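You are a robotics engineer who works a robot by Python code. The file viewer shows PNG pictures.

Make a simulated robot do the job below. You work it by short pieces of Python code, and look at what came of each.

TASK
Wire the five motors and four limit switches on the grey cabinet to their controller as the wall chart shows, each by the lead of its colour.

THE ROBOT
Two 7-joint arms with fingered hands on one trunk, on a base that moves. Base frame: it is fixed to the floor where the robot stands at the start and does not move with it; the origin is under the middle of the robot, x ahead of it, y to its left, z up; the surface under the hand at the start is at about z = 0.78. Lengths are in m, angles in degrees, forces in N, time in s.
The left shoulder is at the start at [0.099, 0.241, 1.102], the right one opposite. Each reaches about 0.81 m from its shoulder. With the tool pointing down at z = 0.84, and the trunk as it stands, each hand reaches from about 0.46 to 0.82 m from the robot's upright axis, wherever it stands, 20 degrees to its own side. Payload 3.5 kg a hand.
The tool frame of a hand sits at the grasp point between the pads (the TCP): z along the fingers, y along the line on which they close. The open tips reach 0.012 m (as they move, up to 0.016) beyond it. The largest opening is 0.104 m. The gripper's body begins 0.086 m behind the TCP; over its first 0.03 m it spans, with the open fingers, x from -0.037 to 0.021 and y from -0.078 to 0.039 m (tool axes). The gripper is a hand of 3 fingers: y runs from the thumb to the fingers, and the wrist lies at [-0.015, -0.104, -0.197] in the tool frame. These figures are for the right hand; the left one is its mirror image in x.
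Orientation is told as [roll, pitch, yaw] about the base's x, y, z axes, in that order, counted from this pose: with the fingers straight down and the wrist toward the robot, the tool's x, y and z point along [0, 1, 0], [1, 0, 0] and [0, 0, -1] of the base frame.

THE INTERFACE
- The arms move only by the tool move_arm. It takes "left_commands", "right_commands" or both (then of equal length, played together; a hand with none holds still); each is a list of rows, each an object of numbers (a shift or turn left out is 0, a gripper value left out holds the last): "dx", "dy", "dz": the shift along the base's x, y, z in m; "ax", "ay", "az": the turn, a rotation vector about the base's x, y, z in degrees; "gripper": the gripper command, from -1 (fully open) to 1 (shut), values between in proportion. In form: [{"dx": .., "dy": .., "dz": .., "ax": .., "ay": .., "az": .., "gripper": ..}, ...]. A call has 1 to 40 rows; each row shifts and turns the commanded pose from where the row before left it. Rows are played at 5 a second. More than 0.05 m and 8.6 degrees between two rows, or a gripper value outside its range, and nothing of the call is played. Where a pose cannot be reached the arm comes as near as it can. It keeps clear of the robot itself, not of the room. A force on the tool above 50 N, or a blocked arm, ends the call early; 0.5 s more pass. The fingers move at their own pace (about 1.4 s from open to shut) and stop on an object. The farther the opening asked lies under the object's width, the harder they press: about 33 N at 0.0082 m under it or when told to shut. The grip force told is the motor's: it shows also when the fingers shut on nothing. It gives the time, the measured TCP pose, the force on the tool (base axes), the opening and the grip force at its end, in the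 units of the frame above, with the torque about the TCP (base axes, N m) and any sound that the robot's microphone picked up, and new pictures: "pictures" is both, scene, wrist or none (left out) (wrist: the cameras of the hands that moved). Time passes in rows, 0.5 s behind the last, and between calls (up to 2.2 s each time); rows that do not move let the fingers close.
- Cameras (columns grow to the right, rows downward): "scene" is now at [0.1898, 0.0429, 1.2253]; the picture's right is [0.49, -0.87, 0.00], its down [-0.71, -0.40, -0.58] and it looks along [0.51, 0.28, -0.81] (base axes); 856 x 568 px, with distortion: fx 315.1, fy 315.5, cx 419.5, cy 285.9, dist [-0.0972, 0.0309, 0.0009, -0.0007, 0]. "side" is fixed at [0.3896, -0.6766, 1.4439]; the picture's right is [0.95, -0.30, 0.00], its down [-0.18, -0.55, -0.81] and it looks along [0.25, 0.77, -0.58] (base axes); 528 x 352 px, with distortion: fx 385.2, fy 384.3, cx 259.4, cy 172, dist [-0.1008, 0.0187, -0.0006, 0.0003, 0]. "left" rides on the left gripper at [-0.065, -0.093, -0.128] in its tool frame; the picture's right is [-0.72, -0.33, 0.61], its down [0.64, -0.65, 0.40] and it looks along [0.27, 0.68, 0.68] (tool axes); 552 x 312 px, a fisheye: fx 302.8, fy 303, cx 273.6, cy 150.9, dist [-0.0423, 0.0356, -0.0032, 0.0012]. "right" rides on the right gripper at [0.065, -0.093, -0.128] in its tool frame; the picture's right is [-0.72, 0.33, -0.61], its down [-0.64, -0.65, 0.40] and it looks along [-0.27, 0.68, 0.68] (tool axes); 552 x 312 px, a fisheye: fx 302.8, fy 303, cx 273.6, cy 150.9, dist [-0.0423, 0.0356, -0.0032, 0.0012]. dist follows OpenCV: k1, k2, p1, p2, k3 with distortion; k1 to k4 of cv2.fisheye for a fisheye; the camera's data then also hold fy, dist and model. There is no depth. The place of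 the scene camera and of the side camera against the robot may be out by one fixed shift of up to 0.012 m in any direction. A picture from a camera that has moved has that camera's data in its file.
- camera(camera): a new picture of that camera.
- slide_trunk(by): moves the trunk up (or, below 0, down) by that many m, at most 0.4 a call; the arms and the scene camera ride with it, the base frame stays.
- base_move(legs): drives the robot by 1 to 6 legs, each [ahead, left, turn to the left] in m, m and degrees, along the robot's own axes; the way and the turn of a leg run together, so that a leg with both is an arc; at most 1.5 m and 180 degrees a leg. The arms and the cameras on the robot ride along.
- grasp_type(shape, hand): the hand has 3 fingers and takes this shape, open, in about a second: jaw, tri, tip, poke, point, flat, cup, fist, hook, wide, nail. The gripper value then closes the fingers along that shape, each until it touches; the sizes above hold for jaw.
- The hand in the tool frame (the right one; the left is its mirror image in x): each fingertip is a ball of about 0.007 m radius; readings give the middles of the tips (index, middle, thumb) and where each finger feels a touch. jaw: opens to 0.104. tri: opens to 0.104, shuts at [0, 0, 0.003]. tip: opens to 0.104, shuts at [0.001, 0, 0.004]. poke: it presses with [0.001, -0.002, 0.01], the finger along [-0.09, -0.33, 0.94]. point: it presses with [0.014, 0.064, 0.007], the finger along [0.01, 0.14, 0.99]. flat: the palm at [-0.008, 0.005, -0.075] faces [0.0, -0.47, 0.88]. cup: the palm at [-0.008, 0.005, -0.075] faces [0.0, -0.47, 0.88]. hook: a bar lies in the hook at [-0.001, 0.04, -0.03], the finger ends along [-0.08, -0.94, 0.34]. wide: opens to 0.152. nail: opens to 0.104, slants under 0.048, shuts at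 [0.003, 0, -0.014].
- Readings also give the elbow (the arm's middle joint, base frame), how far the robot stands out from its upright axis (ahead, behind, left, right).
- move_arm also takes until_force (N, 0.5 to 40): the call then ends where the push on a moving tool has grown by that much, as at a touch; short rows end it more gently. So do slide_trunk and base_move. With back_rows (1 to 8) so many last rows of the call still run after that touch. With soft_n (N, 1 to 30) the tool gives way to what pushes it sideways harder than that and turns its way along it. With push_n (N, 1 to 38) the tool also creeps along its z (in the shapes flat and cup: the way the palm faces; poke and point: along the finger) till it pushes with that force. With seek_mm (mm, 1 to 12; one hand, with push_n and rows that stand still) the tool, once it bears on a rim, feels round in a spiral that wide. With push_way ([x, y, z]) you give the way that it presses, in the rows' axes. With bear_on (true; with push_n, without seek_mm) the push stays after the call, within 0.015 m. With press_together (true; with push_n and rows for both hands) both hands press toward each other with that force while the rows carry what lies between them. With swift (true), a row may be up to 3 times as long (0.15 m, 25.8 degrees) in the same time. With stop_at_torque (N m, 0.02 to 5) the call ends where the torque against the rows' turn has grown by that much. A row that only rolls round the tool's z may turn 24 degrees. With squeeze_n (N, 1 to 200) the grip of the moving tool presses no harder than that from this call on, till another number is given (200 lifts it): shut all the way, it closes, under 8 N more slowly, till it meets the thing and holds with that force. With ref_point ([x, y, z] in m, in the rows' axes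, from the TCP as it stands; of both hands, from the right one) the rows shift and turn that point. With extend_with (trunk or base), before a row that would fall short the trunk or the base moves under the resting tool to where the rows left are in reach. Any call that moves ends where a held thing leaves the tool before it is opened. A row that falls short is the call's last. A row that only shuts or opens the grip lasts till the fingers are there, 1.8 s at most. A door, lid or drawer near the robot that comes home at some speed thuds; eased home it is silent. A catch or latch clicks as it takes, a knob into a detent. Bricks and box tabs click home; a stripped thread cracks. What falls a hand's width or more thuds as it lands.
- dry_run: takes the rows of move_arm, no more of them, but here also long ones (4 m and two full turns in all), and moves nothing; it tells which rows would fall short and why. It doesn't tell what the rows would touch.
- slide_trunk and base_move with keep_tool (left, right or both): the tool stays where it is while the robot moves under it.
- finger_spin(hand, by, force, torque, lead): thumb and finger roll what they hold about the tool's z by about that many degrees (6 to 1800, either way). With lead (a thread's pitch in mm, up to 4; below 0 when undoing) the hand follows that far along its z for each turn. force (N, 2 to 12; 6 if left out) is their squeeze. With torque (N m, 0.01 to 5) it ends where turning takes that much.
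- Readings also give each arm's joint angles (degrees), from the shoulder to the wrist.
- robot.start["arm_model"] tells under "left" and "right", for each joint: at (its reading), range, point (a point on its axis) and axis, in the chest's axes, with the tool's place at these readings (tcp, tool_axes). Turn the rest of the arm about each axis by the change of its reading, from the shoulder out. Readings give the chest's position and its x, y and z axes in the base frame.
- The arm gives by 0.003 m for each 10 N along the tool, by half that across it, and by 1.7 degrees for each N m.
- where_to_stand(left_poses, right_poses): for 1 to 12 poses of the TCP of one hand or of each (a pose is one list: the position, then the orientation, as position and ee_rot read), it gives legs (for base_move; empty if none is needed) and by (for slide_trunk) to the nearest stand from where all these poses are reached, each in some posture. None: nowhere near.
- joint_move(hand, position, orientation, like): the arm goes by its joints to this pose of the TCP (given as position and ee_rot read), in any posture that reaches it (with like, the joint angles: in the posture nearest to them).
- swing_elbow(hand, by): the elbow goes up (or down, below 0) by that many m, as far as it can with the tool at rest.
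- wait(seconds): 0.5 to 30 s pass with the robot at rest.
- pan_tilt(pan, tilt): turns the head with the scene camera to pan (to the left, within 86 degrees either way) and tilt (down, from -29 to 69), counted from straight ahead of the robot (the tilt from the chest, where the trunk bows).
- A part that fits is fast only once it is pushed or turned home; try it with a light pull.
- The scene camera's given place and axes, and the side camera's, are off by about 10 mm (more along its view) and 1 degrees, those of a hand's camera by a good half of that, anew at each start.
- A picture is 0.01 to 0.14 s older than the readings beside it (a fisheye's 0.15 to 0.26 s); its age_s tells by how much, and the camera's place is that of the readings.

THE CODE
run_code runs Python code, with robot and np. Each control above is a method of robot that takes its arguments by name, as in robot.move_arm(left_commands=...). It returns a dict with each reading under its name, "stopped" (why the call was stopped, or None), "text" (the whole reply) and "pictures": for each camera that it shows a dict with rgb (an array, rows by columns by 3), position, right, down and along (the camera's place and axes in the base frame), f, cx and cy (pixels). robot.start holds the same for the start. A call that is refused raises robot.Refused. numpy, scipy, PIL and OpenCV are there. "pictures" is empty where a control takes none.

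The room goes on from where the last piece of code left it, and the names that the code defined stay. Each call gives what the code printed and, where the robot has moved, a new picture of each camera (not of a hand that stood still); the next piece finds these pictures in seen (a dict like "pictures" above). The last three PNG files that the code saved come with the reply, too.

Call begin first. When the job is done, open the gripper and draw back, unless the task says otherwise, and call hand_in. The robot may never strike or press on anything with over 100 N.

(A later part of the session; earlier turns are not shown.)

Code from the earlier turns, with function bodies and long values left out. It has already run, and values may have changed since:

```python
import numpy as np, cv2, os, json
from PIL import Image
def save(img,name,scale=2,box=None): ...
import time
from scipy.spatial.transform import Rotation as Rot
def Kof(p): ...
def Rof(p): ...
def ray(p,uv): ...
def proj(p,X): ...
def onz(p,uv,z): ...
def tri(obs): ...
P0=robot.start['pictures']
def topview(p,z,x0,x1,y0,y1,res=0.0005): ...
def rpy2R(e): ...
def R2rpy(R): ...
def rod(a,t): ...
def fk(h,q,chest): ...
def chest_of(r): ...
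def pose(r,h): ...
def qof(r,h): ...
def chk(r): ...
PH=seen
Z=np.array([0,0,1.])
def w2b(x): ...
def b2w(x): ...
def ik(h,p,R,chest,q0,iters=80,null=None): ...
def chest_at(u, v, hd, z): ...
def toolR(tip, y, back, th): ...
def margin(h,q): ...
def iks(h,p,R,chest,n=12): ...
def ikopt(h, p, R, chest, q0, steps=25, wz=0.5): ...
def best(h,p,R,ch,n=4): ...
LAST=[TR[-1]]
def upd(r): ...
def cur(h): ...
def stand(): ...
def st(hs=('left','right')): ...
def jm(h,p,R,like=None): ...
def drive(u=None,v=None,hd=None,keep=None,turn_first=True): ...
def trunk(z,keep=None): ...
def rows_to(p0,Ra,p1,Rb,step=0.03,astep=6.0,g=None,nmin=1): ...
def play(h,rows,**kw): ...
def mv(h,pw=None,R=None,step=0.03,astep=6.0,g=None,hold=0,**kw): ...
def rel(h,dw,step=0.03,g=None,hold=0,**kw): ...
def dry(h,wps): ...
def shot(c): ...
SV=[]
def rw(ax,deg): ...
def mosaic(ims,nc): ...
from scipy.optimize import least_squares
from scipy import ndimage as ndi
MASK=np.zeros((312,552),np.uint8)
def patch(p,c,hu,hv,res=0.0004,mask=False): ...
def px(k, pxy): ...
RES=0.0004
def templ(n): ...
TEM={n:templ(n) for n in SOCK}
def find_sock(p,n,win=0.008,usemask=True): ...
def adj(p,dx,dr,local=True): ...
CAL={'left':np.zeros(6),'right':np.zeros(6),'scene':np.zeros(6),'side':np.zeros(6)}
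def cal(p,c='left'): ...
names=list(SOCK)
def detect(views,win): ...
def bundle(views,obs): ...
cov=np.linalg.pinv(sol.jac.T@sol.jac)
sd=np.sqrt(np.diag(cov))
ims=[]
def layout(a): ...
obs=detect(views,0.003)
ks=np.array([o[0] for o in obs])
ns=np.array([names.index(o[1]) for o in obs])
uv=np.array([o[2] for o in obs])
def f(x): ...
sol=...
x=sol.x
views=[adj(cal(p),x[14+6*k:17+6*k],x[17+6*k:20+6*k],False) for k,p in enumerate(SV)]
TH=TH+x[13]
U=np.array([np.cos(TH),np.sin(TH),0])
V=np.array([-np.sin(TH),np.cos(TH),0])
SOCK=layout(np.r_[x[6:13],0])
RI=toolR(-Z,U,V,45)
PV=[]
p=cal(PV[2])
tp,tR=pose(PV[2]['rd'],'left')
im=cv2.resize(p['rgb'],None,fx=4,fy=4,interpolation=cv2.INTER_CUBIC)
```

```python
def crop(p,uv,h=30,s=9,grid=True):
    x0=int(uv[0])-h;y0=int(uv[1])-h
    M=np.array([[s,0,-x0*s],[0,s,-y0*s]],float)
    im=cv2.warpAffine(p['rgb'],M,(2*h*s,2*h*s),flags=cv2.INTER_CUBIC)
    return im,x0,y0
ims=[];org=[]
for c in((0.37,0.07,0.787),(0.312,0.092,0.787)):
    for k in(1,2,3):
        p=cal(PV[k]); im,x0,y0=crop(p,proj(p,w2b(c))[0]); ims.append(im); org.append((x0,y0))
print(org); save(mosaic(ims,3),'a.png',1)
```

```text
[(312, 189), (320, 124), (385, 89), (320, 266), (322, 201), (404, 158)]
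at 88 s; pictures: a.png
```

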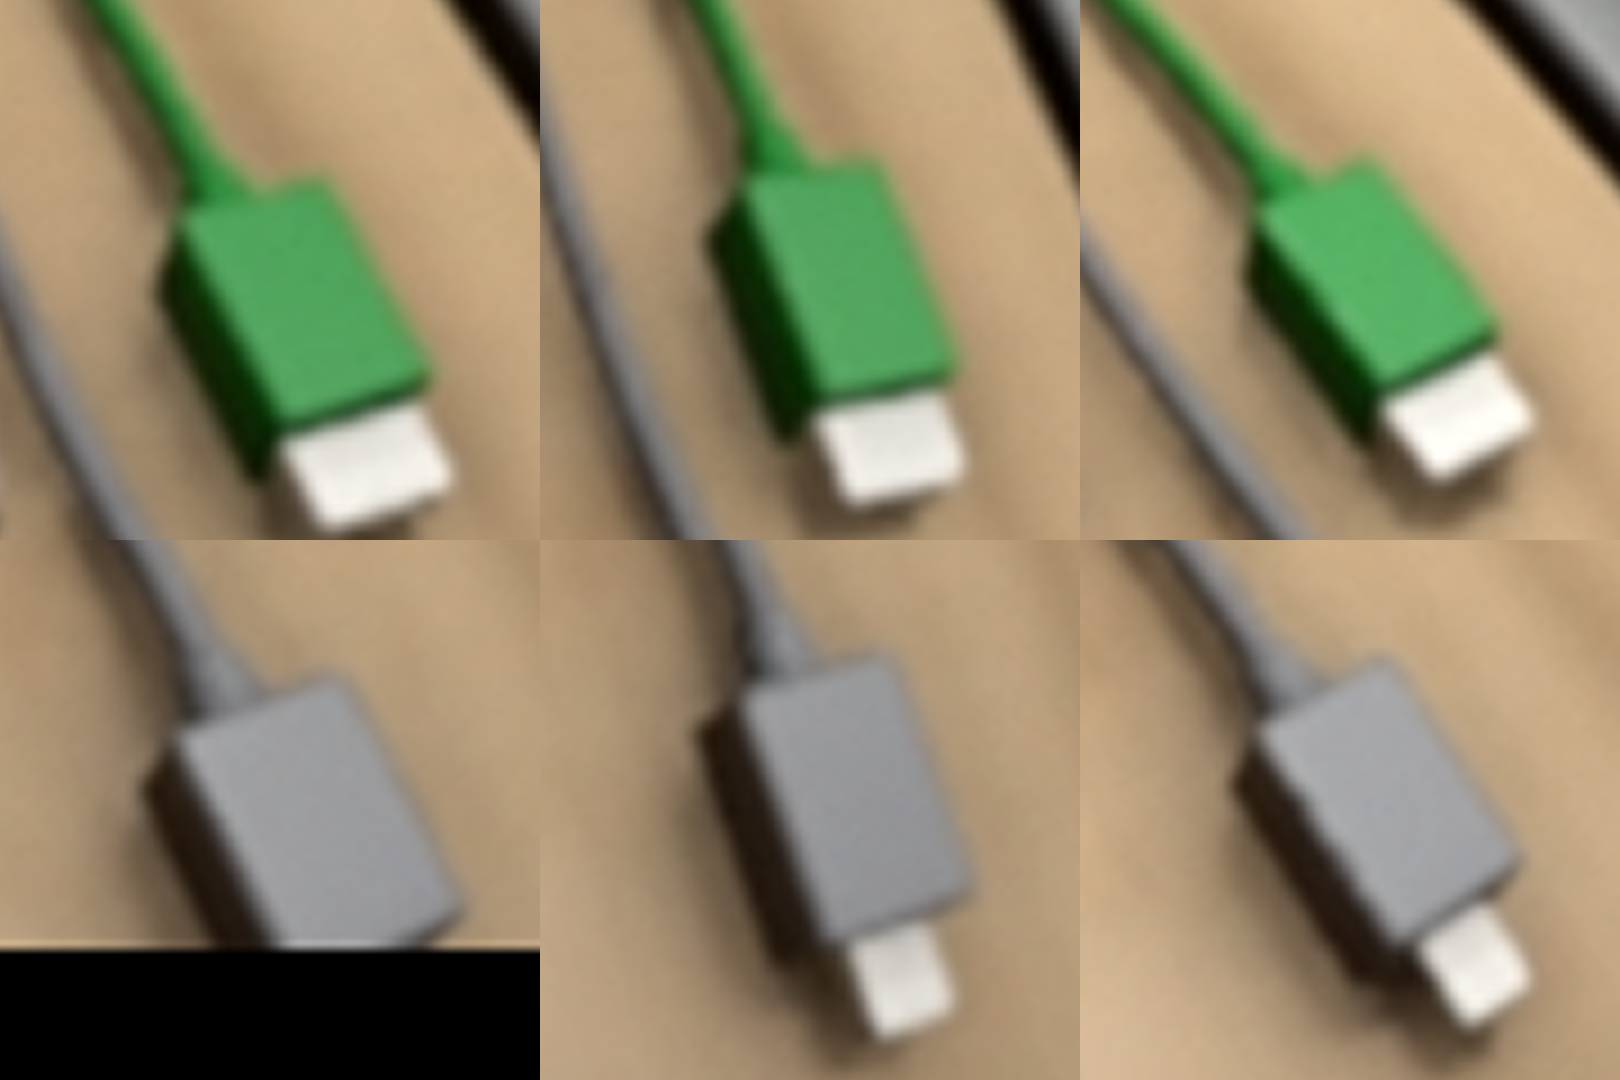

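```python
def tp_(i,a): return np.array([org[i][0]+(a[0]-540*(i%3))/9,org[i][1]+(a[1]-540*(i//3))/9])
# corners: (s along tip, side (+ = left in picture), up)
OB=[(0,0,'TBL',(182,212)),(0,0,'TBR',(322,176)),(0,0,'TFR',(433,372)),(0,0,'TFL',(284,424)),(0,0,'BBL',(158,285)),(0,0,'BFL',(257,488)),(0,0,'tR',(456,478)),(0,0,'tL',(328,524)),
(0,1,'TBL',(746,176)),(0,1,'TBR',(874,157)),(0,1,'TFR',(958,368)),(0,1,'TFL',(820,396)),(0,1,'BBL',(706,236)),(0,1,'BFL',(786,446)),(0,1,'tR',(969,470)),(0,1,'tL',(850,500)),
(0,2,'TBL',(1259,208)),(0,2,'TBR',(1369,156)),(0,2,'TFR',(1499,322)),(0,2,'TFL',(1381,382)),(0,2,'BBL',(1246,272)),(0,2,'BFL',(1362,447)),(0,2,'tR',(1537,418)),(0,2,'tL',(1440,478)),
(1,0,'TBL',(178,738)),(1,0,'TBR',(340,674)),(1,0,'TFR',(468,908)),(1,0,'BBL',(143,790)),
(1,1,'TBL',(742,690)),(1,1,'TBR',(887,652)),(1,1,'TFR',(975,895)),(1,1,'TFL',(828,942)),(1,1,'BBL',(697,728)),(1,1,'BFL',(778,968)),(1,1,'tR',(957,1008)),(1,1,'tL',(882,1037)),
(1,2,'TBL',(1258,729)),(1,2,'TBR',(1383,655)),(1,2,'TFR',(1523,860)),(1,2,'TFL',(1396,942)),(1,2,'BBL',(1231,783)),(1,2,'BFL',(1358,986)),(1,2,'tR',(1534,978)),(1,2,'tL',(1473,1026))]
def f(x):
    L,Wd,H,zt,tl,tz=x[:6]; out=[]
    for j,k,c,a in OB:
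        u,v,yaw,tw=x[6+4*j:10+4*j]
        loc=dict(TBL=(L/2,Wd/2,H),TBR=(L/2,-Wd/2,H),TFR=(-L/2,-Wd/2,H),TFL=(-L/2,Wd/2,H),BBL=(L/2,Wd/2,0),BFL=(-L/2,Wd/2,0),tR=(-L/2-tl,-tw/2,tz),tL=(-L/2-tl,tw/2,tz))[c]
        X=rod(Z,yaw)@np.array(loc)+[u,v,zt]; d=x[14+3*k:17+3*k]
        out.append((proj(cal(PV[k+1]),w2b(X)+d)[0]-tp_(3*j+k,a))/0.4)
    out.append(x[14:]/0.001); return np.concatenate(out)
sol=least_squares(f,np.r_[0.024,0.016,0.01,0.78,0.008,0.007,0.37,0.07,0,0.012,0.312,0.092,0,0.008,np.zeros(9)],x_scale=1e-3)
print(sol.cost,sol.x,np.sqrt(np.diag(np.linalg.inv(sol.jac.T@sol.jac)))[:14])
```

```text
23.058825797823516 [ 0.0212  0.0138  0.0104  0.7792  0.0085  0.0071  0.3675  0.0686 -0.0268  0.0123  0.3109  0.0896  0.0065  0.0072 -0.0018  0.0004 -0.0002  0.0011 -0.0005
  0.0003  0.0007  0.0001 -0.0001] [0.0008 0.0006 0.0005 0.008  0.0004 0.0004 0.0036 0.0047 0.006  0.0006 0.0014 0.0039 0.0056 0.0004]
at 88 s; pictures: none, as the robot has not moved
```

```python
PL,PW,PHt,TL,TT=0.0215,0.014,0.0105,0.0085,0.004
ZT=0.780
def boxes(big): return [(np.zeros(3),np.array([PL,PW,PHt])/2),(np.array([PL/2+TL/2,0,0]),np.array([TL,0.012 if big else 0.007,TT])/2)]
def edge_model(big,ds=0.0012):
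    P=[];D=[];N1=[];N2=[];B=[]
    for bi,(c,h) in enumerate(boxes(big)):
        for a in range(3):
            b1,b2=[i for i in range(3) if i!=a]
            for s1 in(-1,1):
                for s2 in(-1,1):
                    n=max(2,int(2*h[a]/ds))
                    for t in np.linspace(-1,1,n+2)[1:-1]:
                        p=c.copy(); p[a]+=t*h[a]; p[b1]+=s1*h[b1]; p[b2]+=s2*h[b2]
                        P.append(p); D.append(np.eye(3)[a]); N1.append(s1*np.eye(3)[b1]); N2.append(s2*np.eye(3)[b2]); B.append(bi)
    return [np.array(a) for a in(P,D,N1,N2,B)]
EM={b:edge_model(b) for b in(True,False)}
def hit_box(o,P,c,h):
    d=P-o; 
    with np.errstate(divide='ignore',invalid='ignore'):
        t1=(c-h-o)/d; t2=(c+h-o)/d
    tn=np.minimum(t1,t2).max(1); tf=np.maximum(t1,t2).min(1)
    return (tn<tf)&(tn<1-1e-4)&(tf>0)
def hit_caps(o,P,caps):
    out=np.zeros(len(P),bool); d=P-o; L=np.linalg.norm(d,axis=1); d=d/L[:,None]
    for a,b,r in caps:
        for s in np.linspace(0,1,max(2,int(np.linalg.norm(b-a)/0.003))):
            c=a+s*(b-a); t=d@(c-o); out|=(np.sum((c-o)**2)-t*t<r*r)&(t<L+0.001)
    return out
def vis_edges(p,c,Rp,big):
    P,D,N1,N2,B=EM[big]; o=Rp.T@(p['position']-c); v=o-P; v/=np.linalg.norm(v,axis=1,keepdims=True)
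    f1=(v*N1).sum(1); f2=(v*N2).sum(1); ok=np.maximum(f1,f2)>0.03
    bx=boxes(big)
    ok&=~(hit_box(o,P,*bx[0])&(B==1))&~(hit_box(o,P,*bx[1])&(B==0))
    Pw=P@Rp.T+c
    if p.get('caps'): ok&=~hit_caps(p['position'],Pw,p['caps'])
    uv=proj(p,Pw); Hh,Ww=p['rgb'].shape[:2]; ok&=(uv[:,0]>3)&(uv[:,0]<Ww-4)&(uv[:,1]>3)&(uv[:,1]<Hh-4)
    if p.get('mask') is not None:
        ij=np.clip(np.round(uv).astype(int),0,[Ww-1,Hh-1]); ok&=p['mask'][ij[:,1],ij[:,0]]==0
    return P[ok],D[ok]
def prep(p):
    if 'g' not in p: p['g']=np.sqrt(p['rgb'].astype(np.float32)/255+0.02)
    return p['g']
def samp(g,uv): return cv2.remap(g,uv[...,0].astype(np.float32),uv[...,1].astype(np.float32),cv2.INTER_CUBIC,borderMode=cv2.BORDER_REPLICATE)
def edge_score(ps,c,Rp,big,E=None,d=0.9):
    tot=0;n=0
    for i,p in enumerate(ps):
        P,D=E[i] if E else vis_edges(p,c,Rp,big)
        if len(P)<3: continue
        a=proj(p,P@Rp.T+c); t=proj(p,(P+1e-3*D)@Rp.T+c)-a; t/=np.linalg.norm(t,axis=1,keepdims=True)+1e-9; nn=np.c_[-t[:,1],t[:,0]]
        s=samp(prep(p),np.stack([a+d*nn,a-d*nn])); gr=np.linalg.norm(s[0]-s[1],axis=1)
        tot+=np.sum(np.sqrt(gr**2+0.03**2)**0.6); n+=len(P)
    return tot/max(n,1)
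from scipy.optimize import minimize
def flatR(yaw): t=np.cos(yaw)*U+np.sin(yaw)*V; return np.array([t,np.cross(Z,t),Z]).T
def fit_flat(ps,u,v,yaw,big,z=ZT,win=0.006,ywin=10):
    zc=z+PHt/2; best=[]
    for y in np.radians(np.arange(yaw-ywin,yaw+ywin+0.1,5)):
        Rp=flatR(y); E=[vis_edges(p,w2b([u,v,zc]),Rp,big) for p in ps]
        for du in np.arange(-win,win+1e-6,0.0015):
            for dv in np.arange(-win,win+1e-6,0.0015): best.append((edge_score(ps,w2b([u+du,v+dv,zc]),Rp,big,E,1.6),u+du,v+dv,y))
    best.sort(reverse=True); res=[]
    for b in best[:3]:
        E=[vis_edges(p,w2b([b[1],b[2],zc]),flatR(b[3]),big) for p in ps]
        o=minimize(lambda x:-edge_score(ps,w2b([b[1]+x[0]*1e-3,b[2]+x[1]*1e-3,zc]),flatR(b[3]+x[2]*0.05),big,E),np.zeros(3),method='Nelder-Mead',options=dict(initial_simplex=np.r_[np.zeros((1,3)),np.eye(3)*0.7],xatol=0.03,fatol=1e-5))
        res.append((-o.fun,b[1]+o.x[0]*1e-3,b[2]+o.x[1]*1e-3,np.degrees(b[3]+o.x[2]*0.05)))
    return max(res)
def draw_fit(p,c,Rp,big,h=32,s=6):
    im,x0,y0=crop(p,proj(p,c+Rp[:,0]*0.003)[0],h,s); P,D=vis_edges(p,c,Rp,big)
    if len(P):
        for a in proj(p,P@Rp.T+c): cv2.circle(im,(int(round((a[0]-x0)*s)),int(round((a[1]-y0)*s))),1,(255,0,255),-1)
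    return im
BIG=dict(red=True,orange=True,yellow=True,green=True,blue=True,white=False,grey=False,purple=False,brown=False)
ims=[]; t0=time.time()
for col,u,v in(('green',0.368,0.069),('grey',0.311,0.09),('purple',0.385,0.111),('white',0.36,0.152)):
    for k in(2,3):
        p=cal(PV[k]); p['mask']=MASK; f=fit_flat([p],u,v,180,BIG[col]); print(col,k,np.array(f))
        ims.append(draw_fit(p,w2b([f[1],f[2],ZT+PHt/2]),flatR(np.radians(f[3])),BIG[col]))
print(time.time()-t0); save(mosaic(ims,4),'a.png',1)
```

```text
green 2 [  0.4681   0.3685   0.0684 179.9638]
green 3 [  0.4896   0.3679   0.0694 179.6561]
grey 2 [  0.3924   0.3114   0.0893 180.0249]
grey 3 [  0.4008   0.3112   0.0904 181.8162]
purple 2 [  0.4256   0.3803   0.1112 180.2449]
purple 3 [  0.4509   0.3799   0.112  179.9196]
white 2 [  0.       0.3645   0.1565 175.    ]
white 3 [  0.445    0.359    0.1513 179.1039]
2.016144275665283
at 88 s; pictures: a.png
```

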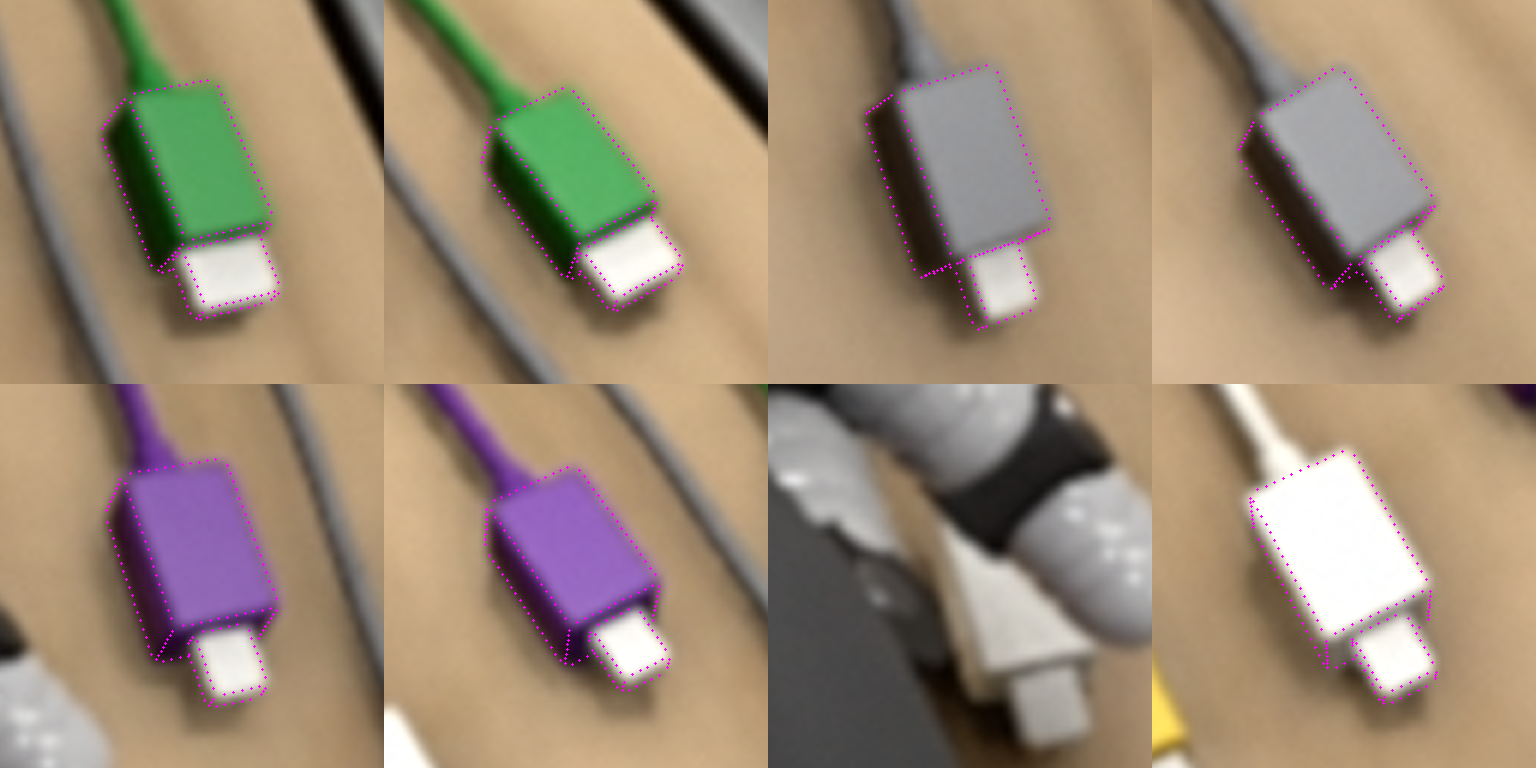

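```python
mv('left',(0.34,0.12,0.98),RI)
r=upd(robot.grasp_type(shape='tip',hand='right')); r=play('right',[{'gripper':0.6}])
RIR=toolR(-Z,U,-V,45)
poses=[((0.40,-0.50,0.98),RIR),((0.44,-0.42,0.89),RIR),((0.44,-0.33,0.89),RIR),((0.53,-0.33,0.90),RIR),((0.53,-0.44,0.90),RIR),
       ((0.49,-0.42,0.93),rw(V,25)@RIR),((0.49,-0.32,0.92),rw(V,20)@rw(U,-20)@RIR),((0.47,-0.36,0.91),rw(U,-35)@RIR),((0.47,-0.40,0.91),rw(Z,30)@RIR),((0.46,-0.30,0.92),rw(Z,-25)@RIR),((0.45,-0.36,0.90),rw(V,-15)@rw(U,15)@RIR),((0.44,-0.40,0.97),RIR)]
d=dry('right',poses[:8]); print(d['text'])
SVR=[]
for pw,R in poses:
    mv('right',pw,R,hold=2); SVR.append(shot('right'))
st()
MASKL=MASK.copy(); MASKR=MASK[:,::-1].copy()
MASK=MASKR
CAL['right']=np.zeros(6)
def fit_cam(raw,c,wins=(0.014,0.006,0.003),world=True,prior=(5e-3,5e-3,8e-3,1e-2,1e-2,1e-2),dmax=0.4,usemask=True):
    vw=[cal(p,c) for p in raw]; nv=len(raw); x=np.r_[CAL[c],np.zeros(3),np.zeros(6*nv)]
    for win in wins:
        obs=[]
        for k,p in enumerate(vw):
            for n in names:
                if np.linalg.norm(w2b(SOCK[n])-p['position'])>dmax: continue
                f=find_sock(p,n,win,usemask)
                if f and f[2]>0.7: obs.append((k,n,f[1]))
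        ks=np.array([o[0] for o in obs]); X=w2b(np.array([SOCK[o[1]] for o in obs])); uv=np.array([o[2] for o in obs])
        def mk(x,k): d=x[9+6*k:15+6*k]; return adj(adj(raw[k],x[:3],x[3:6]),d[:3]+x[6:9],d[3:],False)
        def f(x):
            out=[x[:6]/np.array(prior),x[6:9]/(0.002 if world else 1e-5)]
            for k in range(nv):
                s=ks==k
                if s.any(): out.append(((proj(mk(x,k),X[s])-uv[s])/0.15).ravel())
                out.append(x[9+6*k:15+6*k]/np.array([7e-4]*3+[1.7e-3]*3))
            return np.concatenate(out)
        sol=least_squares(f,x,x_scale=1e-3,loss='soft_l1'); x=sol.x; vw=[mk(x,k) for k in range(nv)]
        print(len(obs),round(sol.cost,1),x[:9])
    CAL[c]=x[:6].copy(); return vw,x
vwR,xR=fit_cam(SVR,'right')
MASK=MASKL
save(mosaic([p['rgb'] for p in SVR[1:7]],3),'a.png',0.8)
```

```text
every row is in reach
right fingertips at the last pose, as now bent (base frame): [[0.556, -0.237, 0.906], [0.541, -0.26, 0.955], [0.524, -0.246, 0.907]]
left w [0.3415 0.1213 0.9785] rot [-45.1, -0.1, 13.8] F [-0.3 -0.1  0.7] gap 0.0209 grip 0.0 q [-4, 86, -14, 90, 148, -38, -24] elb [-0.02  0.25  1.22]
right w [ 0.4386 -0.4001  0.9663] rot [45.2, 0.1, 13.2] F [-0.2  0.1  0.4] gap 0.0177 grip 0.0 q [63, 51, -76, 104, 52, -28, 78] elb [ 0.15 -0.75  1.14]
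stand [-0.0899 -0.2959  0.6724  1.2504] t 113.3
43 671.3 [ 0.0229 -0.0041  0.016  -0.015  -0.0549  0.0363  0.001  -0.002  -0.0052]
46 37.9 [ 0.0072  0.0044  0.0187  0.0077  0.001  -0.0019  0.0013  0.0016 -0.0009]
107 67.6 [ 0.0079  0.0036  0.0198  0.0052  0.0003 -0.0038  0.0002  0.0013 -0.    ]
at 113 s; pictures: scene, right, left, side, a.png
```

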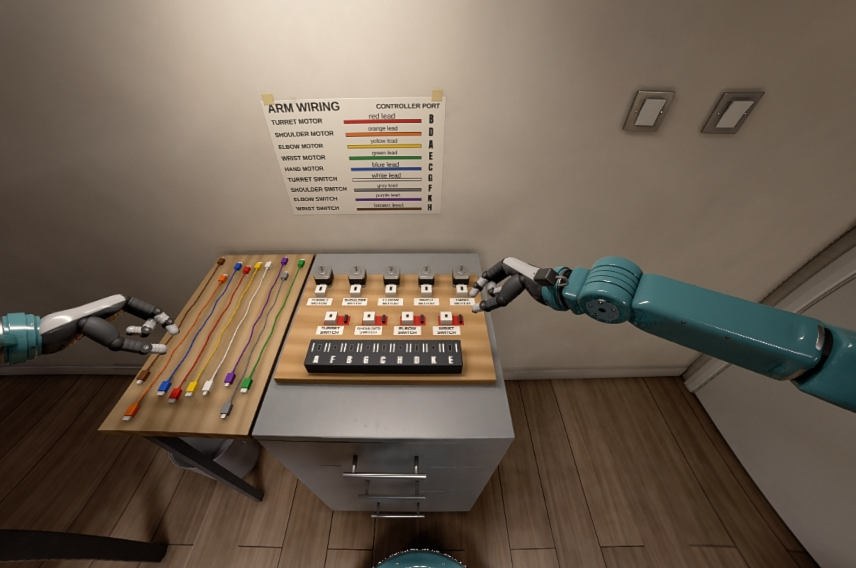

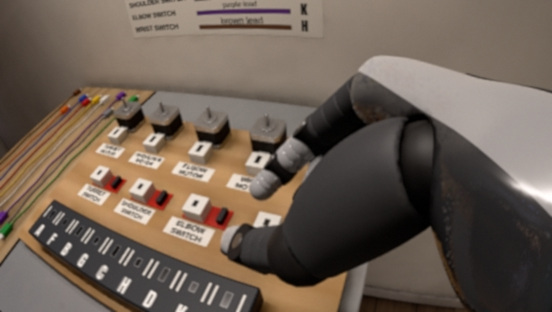

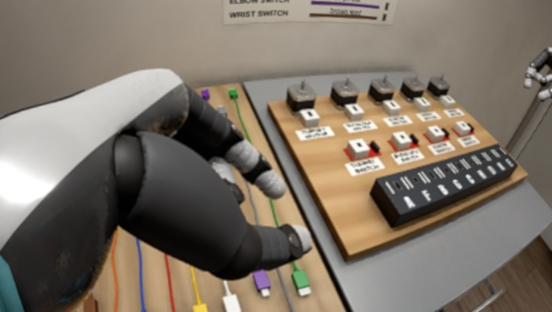

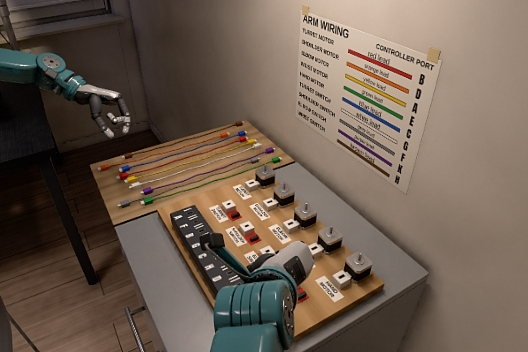

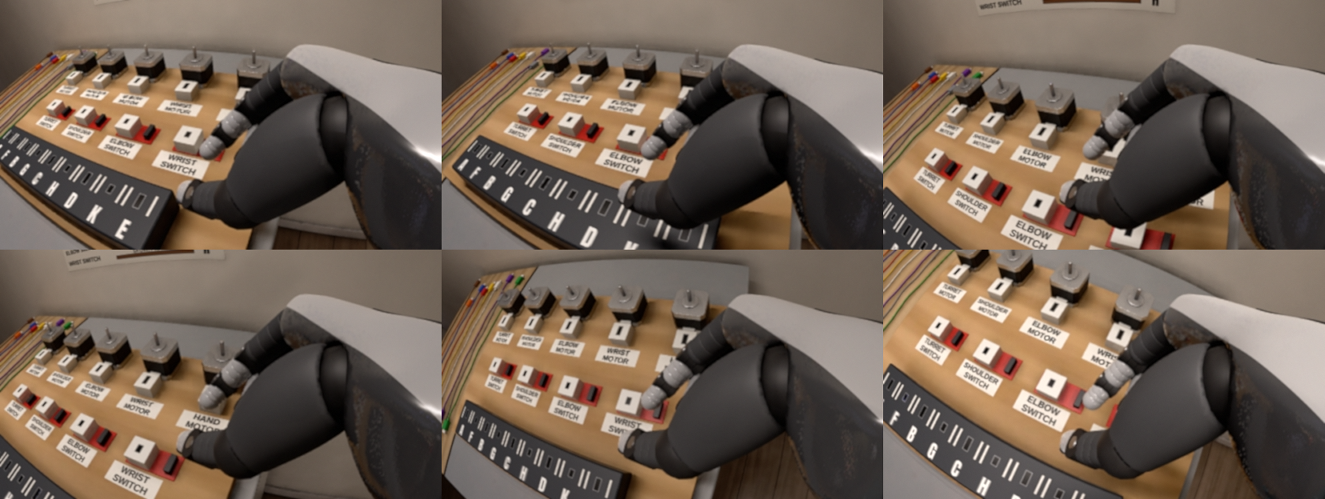

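```python
mv('right',(0.30,-0.55,1.08),RIR); mv('left',(0.36,0.08,1.08),RI)
SS=[]
for pa,ti in((0,45),(25,55),(-20,35),(10,65),(15,40)):
    upd(robot.pan_tilt(pan=pa,tilt=ti)); SS.append(shot('scene'))
SS0=[dict(P0['scene']),dict(PH['scene'])]
vwS,xS=fit_cam(SS,'scene',wins=(0.014,0.010,0.004),world=False,prior=(1e-2,1e-2,1.5e-2,2e-2,2e-2,2e-2),dmax=1.0,usemask=False)
im=patch(cal(SS[0],'scene'),(0.54,-0.05,0.79),0.3,0.45,0.001)[0]; save(im,'a.png',1.5)
def track(h,wps,ch,q):
    # follow a straight path offline; report margins and elbow
    p0,Ra,_,_=fk(h,q,ch)
    for pw,R in wps:
        p1=w2b(pw); rv=Rot.from_matrix(R@Ra.T).as_rotvec(); n=int(max(3,np.linalg.norm(p1-p0)/0.04,np.linalg.norm(rv)/0.15)); worst=99;ez=9;em=0
        for i in range(1,n+1):
            q,e,pts=ikopt(h,p0+(p1-p0)*i/n,Rot.from_rotvec(rv*i/n).as_matrix()@Ra,ch,q,steps=2); worst=min(worst,margin(h,q)); ez=min(ez,pts[3][2]); em=max(em,e)
        print('  ',np.round(pw,2),'err %.3f margin %d elbow z %.2f'%(em,worst,ez),np.round(np.degrees(q)),b2w(pts[3]).round(2))
        p0,Ra=p1,R
    return q
RF=toolR(U,-V,Z,45)
ch=chest_at(-0.04,-0.15,-20,1.1)
q,e,pts=ikopt('left',w2b((0.55,-0.05,0.95)),RI,ch,qof(LAST[0],'left'))
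track('left',[((0.65,0.06,0.95),RF),((0.77,0.06,0.787),RF),((0.65,0.06,0.95),RF),((0.55,-0.05,0.95),RI)],ch,q)
```

```text
!! off by [-0.0002  0.0009  0.0044] 0.4
90 11.2 [ 0.0058  0.013  -0.001   0.0157 -0.0003  0.0051 -0.     -0.     -0.    ]
90 11.3 [ 0.0058  0.0129 -0.001   0.0156 -0.0003  0.0051 -0.     -0.     -0.    ]
90 11.3 [ 0.0058  0.0129 -0.001   0.0156 -0.0003  0.0051 -0.     -0.     -0.    ]
   [0.65 0.06 0.95] err 0.000 margin 18 elbow z 1.13 [-11.  97.  19. 104. 113. -30. -80.] [0.28 0.31 1.13]
   [0.77 0.06 0.79] err 0.082 margin 1 elbow z 1.11 [ -65.  120.   51.   69.  163.  -19. -130.] [0.38 0.22 1.11]
   [0.65 0.06 0.95] err 0.030 margin 1 elbow z 1.11 [-13.  97.  22. 104. 112. -30. -80.] [0.28 0.31 1.13]
   [ 0.55 -0.05  0.95] err 0.000 margin 17 elbow z 1.08 [  8.  87.   3. 126.  69. -36.  81.] [0.27 0.32 1.08]
at 123 s; pictures: scene, right, left, side, a.png
```

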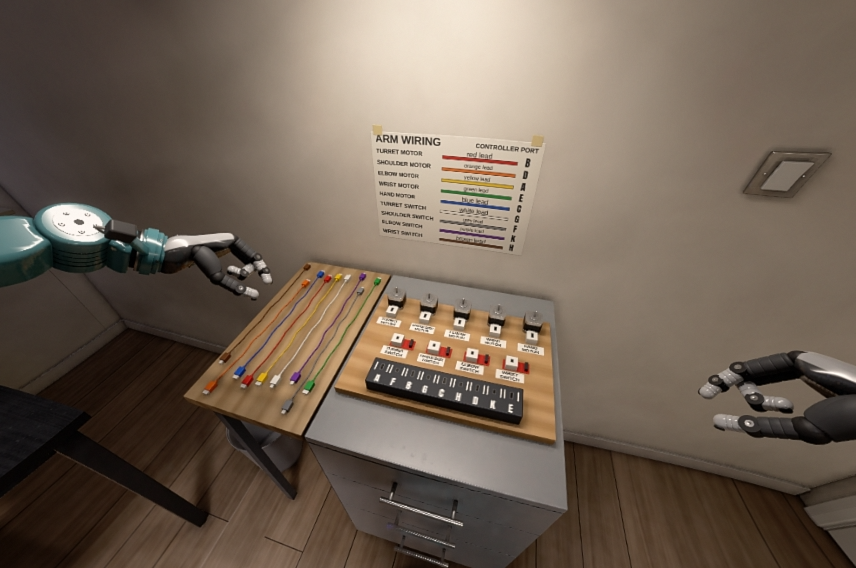

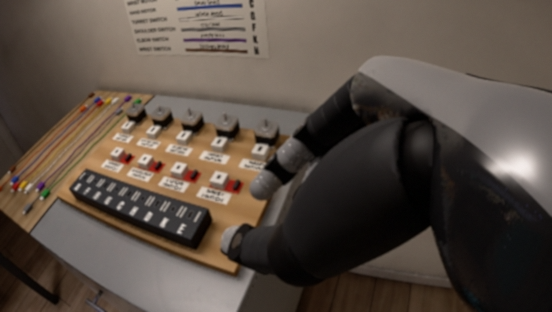

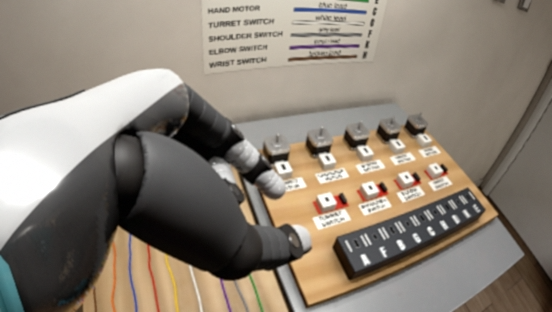

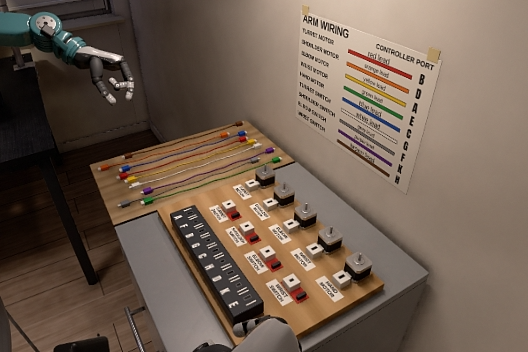

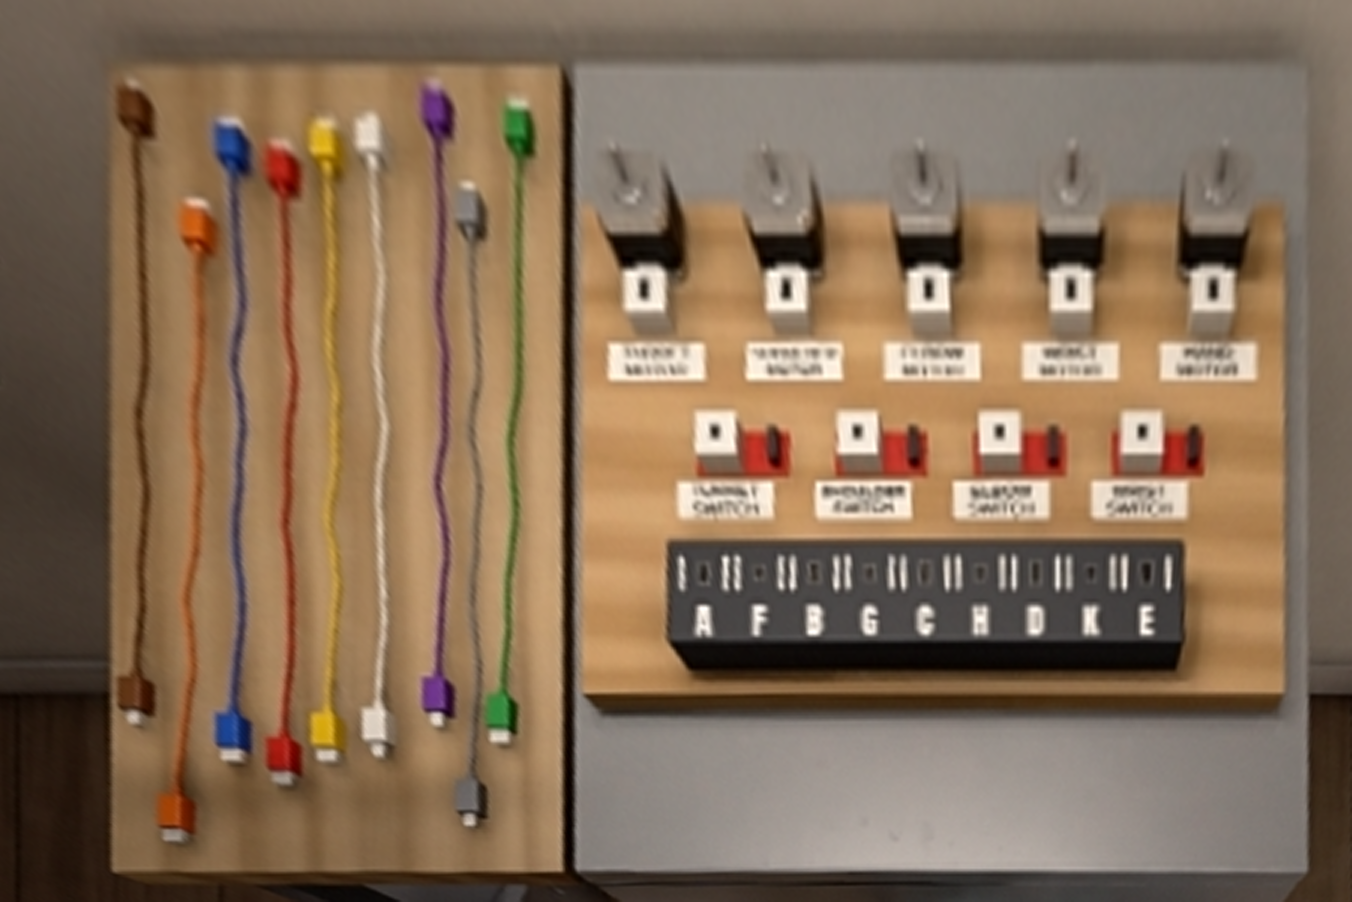

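```python
FAR=dict(brown=(0.771,0.311),orange=(0.690,0.269),blue=(0.745,0.246),red=(0.729,0.212),yellow=(0.745,0.183),white=(0.749,0.154),purple=(0.770,0.111),grey=(0.703,0.088),green=(0.759,0.055))
NEAR=dict(brown=(0.380,0.311),orange=(0.301,0.283),blue=(0.355,0.245),red=(0.339,0.211),yellow=(0.355,0.183),white=(0.359,0.151),purple=(0.380,0.111),grey=(0.311,0.090),green=(0.368,0.069))
qF=np.radians([80,58,-84,55,142,-32,-127])
for sv,hd,z in((-0.15,-20,1.1),(-0.10,-20,1.12),(-0.05,-30,1.12),(-0.2,-10,1.1)):
    ch=chest_at(-0.04,sv,hd,z); q,e,pts=ikopt('left',w2b((0.76,0.055,0.787)),RF,ch,qF); print(sv,hd,z,e,np.degrees(q).round(),b2w(pts[3]))
    track('left',[((0.72,0.06,0.90),RF),((0.62,0.06,1.05),RF)],ch,q)
r=drive(-0.09,-0.12,-20,turn_first=False); st()
r=drive(-0.04,-0.12); st()
```

```text
-0.15 -20 1.1 5.828428627067706e-06 [  65.   58.  -57.   60.  116.  -36. -114.] [0.3634 0.2165 0.9947]
   [0.72 0.06 0.9 ] err 0.000 margin 50 elbow z 1.02 [ 70.  72. -55.  83. 105. -40. -89.] [0.33 0.27 1.05]
   [0.62 0.06 1.05] err 0.000 margin 36 elbow z 1.06 [ 58.  87. -22. 108. 101. -57. -66.] [0.28 0.31 1.09]
-0.1 -20 1.12 0.00013767045555072814 [  66.   51.  -61.   58.  112.  -31. -109.] [0.3716 0.2393 1.0043]
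   [0.72 0.06 0.9 ] err 0.000 margin 56 elbow z 1.03 [ 74.  67. -64.  84.  97. -35. -80.] [0.35 0.3  1.06]
   [0.62 0.06 1.05] err 0.000 margin 33 elbow z 1.08 [ 78.  80. -47. 111.  91. -54. -56.] [0.3  0.35 1.11]
-0.05 -30 1.12 2.730015610071899e-05 [ 55.  65. -57.  71. 106. -23. -96.] [0.3922 0.281  1.0169]
   [0.72 0.06 0.9 ] err 0.000 margin 50 elbow z 1.04 [ 57.  79. -50.  94.  89. -31. -68.] [0.37 0.33 1.07]
   [0.62 0.06 1.05] err 0.000 margin 25 elbow z 1.09 [ 66.  96. -39. 119.  91. -46. -47.] [0.31 0.37 1.14]
-0.2 -10 1.1 0.0001057144748839022 [  73.   37.  -48.   35.  109.  -50. -126.] [0.3562 0.1417 0.9854]
   [0.72 0.06 0.9 ] err 0.000 margin 48 elbow z 1.01 [  82.   57.  -63.   68.  109.  -47. -100.] [0.32 0.22 1.04]
   [0.62 0.06 1.05] err 0.000 margin 47 elbow z 1.05 [ 92.  73. -56.  97. 103. -60. -74.] [0.26 0.28 1.09]
left w [0.4645 0.0685 1.0794] rot [-45.0, -0.1, -8.0] F [0.3 0.  0. ] gap 0.0209 grip 0.1 q [8, 95, -16, 101, 142, -37, -5] elb [0.17 0.36 1.27]
right w [ 0.1828 -0.4991  1.0838] rot [44.8, -0.1, -8.1] F [ 0.5  0.6 -0.5] gap 0.0177 grip 0.1 q [74, 97, -79, 132, 98, -26, 44] elb [-0.24 -0.64  1.26]
stand [ -0.0945  -0.1183 -20.8276   1.2534] t 125.9
left w [0.5185 0.0685 1.0802] rot [-45.2, 0.1, -7.9] F [ 0.3 -0.7  0.1] gap 0.0209 grip 0.1 q [8, 95, -16, 101, 142, -37, -5] elb [0.23 0.36 1.27]
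right w [ 0.2371 -0.4989  1.0835] rot [44.8, -0.1, -8.1] F [ 0.6 -1.   0.1] gap 0.0177 grip 0.0 q [74, 97, -79, 132, 98, -26, 44] elb [-0.19 -0.65  1.26]
stand [ -0.0413  -0.121  -20.7276   1.2544] t 127.1
at 127 s; pictures: scene, right, left, side
```

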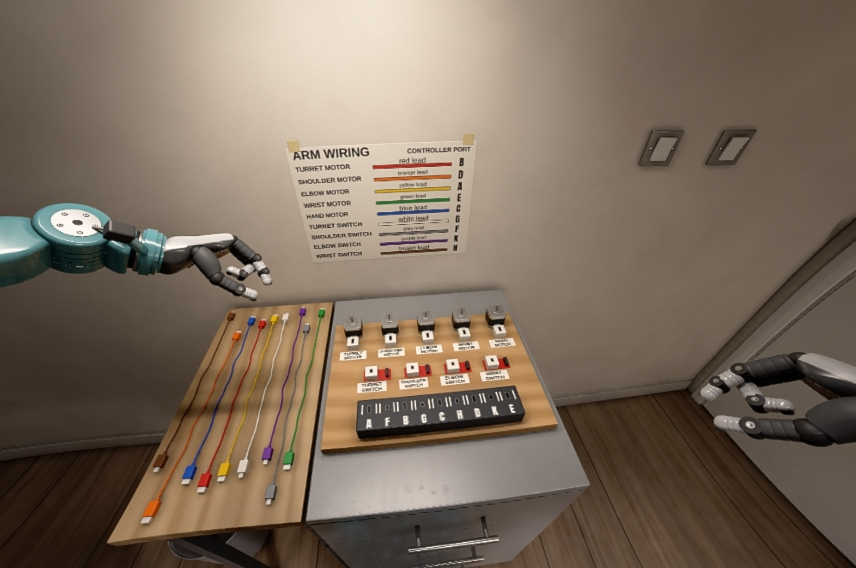

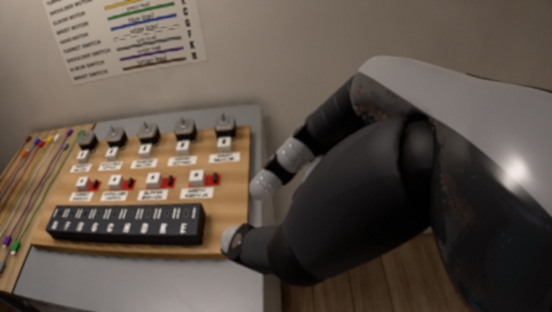

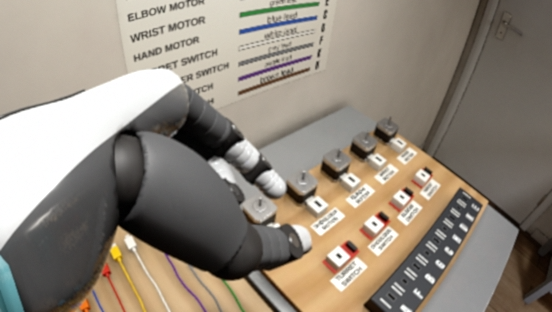

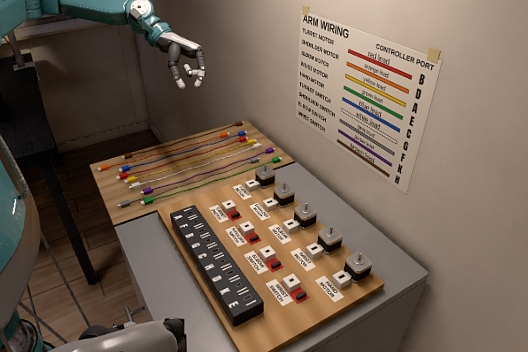

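```python
def locate(p,c,wins=(0.012,0.004),dmax=0.45,verbose=True,only=None,sp=0.006,sr=0.008):
    # p: calibrated picture; returns picture with its pose fitted to the board
    global MASK
    MASK=MASKR if c=='right' else MASKL
    q=p; x=np.zeros(6); n=0
    for win in wins:
        obs=[]
        for nm in (only or names):
            if np.linalg.norm(w2b(SOCK[nm])-p['position'])>dmax: continue
            f=find_sock(q,nm,win,c in('left','right'))
            if f and f[2]>0.72: obs.append((nm,f[1]))
        n=len(obs)
        if n==0: break
        X=w2b(np.array([SOCK[o[0]] for o in obs])); uv=np.array([o[1] for o in obs])
        f=lambda x: np.r_[((proj(adj(p,x[:3],x[3:],False),X)-uv)/0.2).ravel(),x[:2]/sp,x[2]/0.001,x[3:5]/0.002,x[5]/sr]
        sol=least_squares(f,x,x_scale=1e-3,loss='cauchy'); x=sol.x; q=adj(p,x[:3],x[3:],False)
    MASK=MASKL
    if verbose: print('locate',c,n,'shift mm',(b2w(x[:3])*1000).round(1),'rot deg',np.degrees(b2w(x[3:])).round(2),'cost',round(sol.cost,1) if n else None)
    return q,x,n
for c in('left','right'): locate(cal(seen[c],c),c,dmax=0.6)
locate(cal(seen['scene'],'scene'),'scene',dmax=1.0)
ch=chest_of(LAST[0]); q,e,pts=ikopt('left',w2b((0.62,0.06,1.08)),RF,ch,np.radians([70,72,-55,83,105,-40,-89])); print(np.degrees(q))
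jm('left',w2b((0.62,0.06,1.08)),RF,q); st(['left'])
trunk(1.11); st()
```

```text
locate left 12 shift mm [-2.7  0.3  1.8] rot deg [-0.01 -0.14 -0.07] cost 1.9
locate right 9 shift mm [-1.1 -0.3  1.1] rot deg [ 0.07 -0.07  0.05] cost 1.5
locate scene 18 shift mm [0.2 0.2 0.2] rot deg [ 0.03  0.01 -0.  ] cost 0.9
[ 44.5222  75.9313 -34.7995 103.7971  85.9928 -42.1766 -65.4517]
left w [0.6205 0.061  1.0793] rot [44.9, 0.2, -76.9] F [ 0.1 -0.3  0.8] gap 0.0209 grip 0.2 q [42, 74, -31, 103, 85, -44, -66] elb [0.27 0.33 1.19]
stand [ -0.041   -0.1209 -20.7276   1.2551] t 129.0
left w [0.6195 0.0601 0.9359] rot [44.9, 0.1, -76.9] F [ 0.3  0.5 -0.9] gap 0.0209 grip 0.0 q [29, 87, -18, 113, 90, -34, -63] elb [0.27 0.34 1.09]
right w [ 0.2361 -0.4997  0.9404] rot [44.8, 0.0, -8.0] F [1.2 0.4 0.9] gap 0.0177 grip 0.1 q [55, 109, -60, 140, 109, -15, 33] elb [-0.17 -0.64  1.17]
stand [ -0.0411  -0.1209 -20.7276   1.109 ] t 131.3
at 131 s; pictures: scene, right, left, side
```

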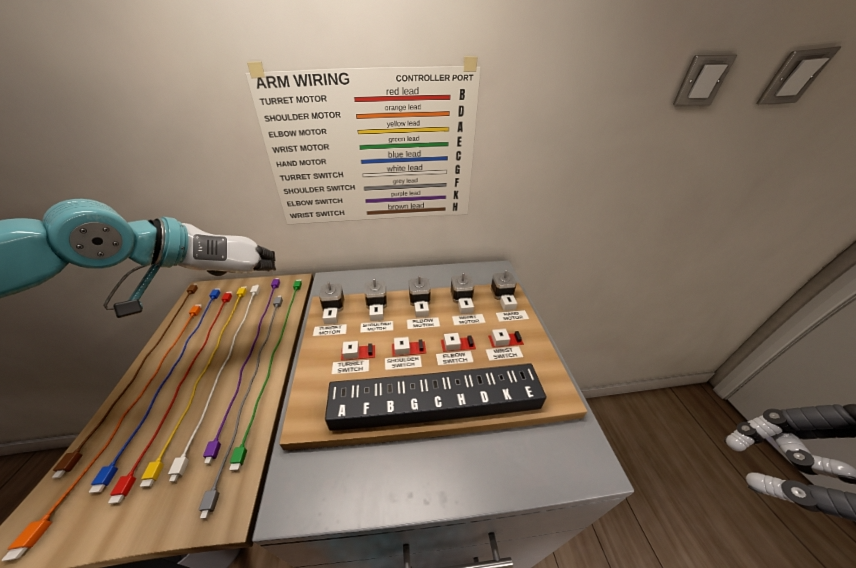

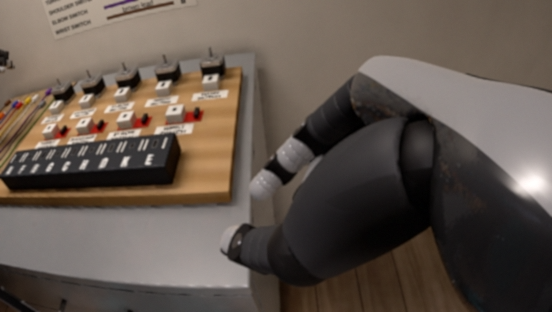

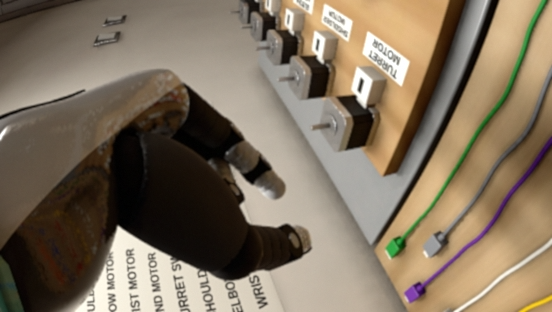

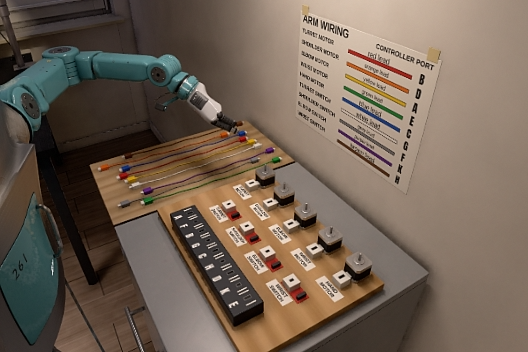

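```python
def gval(w): return float(1-w/0.052)
def lshot(h):
    p=cal(shot(h),h); p['mask']=MASKL if h=='left' else MASKR; return p
u,v=FAR['green']
mv('left',(u-0.01,v+0.01,0.87),toolR(U,-V,Z,30),g=gval(0.028),hold=2); a=lshot('left'); st(['left'])
f1=fit_flat([a],u,v,0,True); print(f1)
mv('left',(u,v,0.835),RF,hold=2); b=lshot('left'); st(['left'])
f2=fit_flat([b],u,v,0,True); print(f2)
save(mosaic([draw_fit(p,w2b([f[1],f[2],ZT+PHt/2]),flatR(np.radians(f[3])),True) for p,f in((a,f1),(b,f2))],2),'a.png',1)
save(robot.camera(camera='side')['pictures']['side']['rgb'],'b.png',4,(120,60,320,200))
```

```text
left w [0.7514 0.0654 0.8693] rot [30.0, -0.1, -76.6] F [-0.  -0.6  0.6] gap 0.0272 grip 0.2 q [68, 48, -30, 55, 85, -69, -91] elb [0.39 0.2  1.01]
stand [ -0.041   -0.1209 -20.7276   1.1089] t 133.2
(np.float64(0.3517358899116516), np.float64(0.759843591129055), np.float64(0.05389726132599666), np.float64(-2.6796576039743623))
left w [0.7577 0.0554 0.8348] rot [45.0, 0.0, -76.5] F [ 0.5  0.8 -0.1] gap 0.0275 grip 0.1 q [53, 50, -25, 68, 84, -49, -97] elb [0.36 0.22 0.97]
stand [ -0.041   -0.1209 -20.7276   1.1089] t 134.3
(np.float64(0.40993234515190125), np.float64(0.7599214647112558), np.float64(0.05490335007450706), np.float64(-3.085472466365689))
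at 134 s; pictures: scene, left, side, a.png, b.png
```

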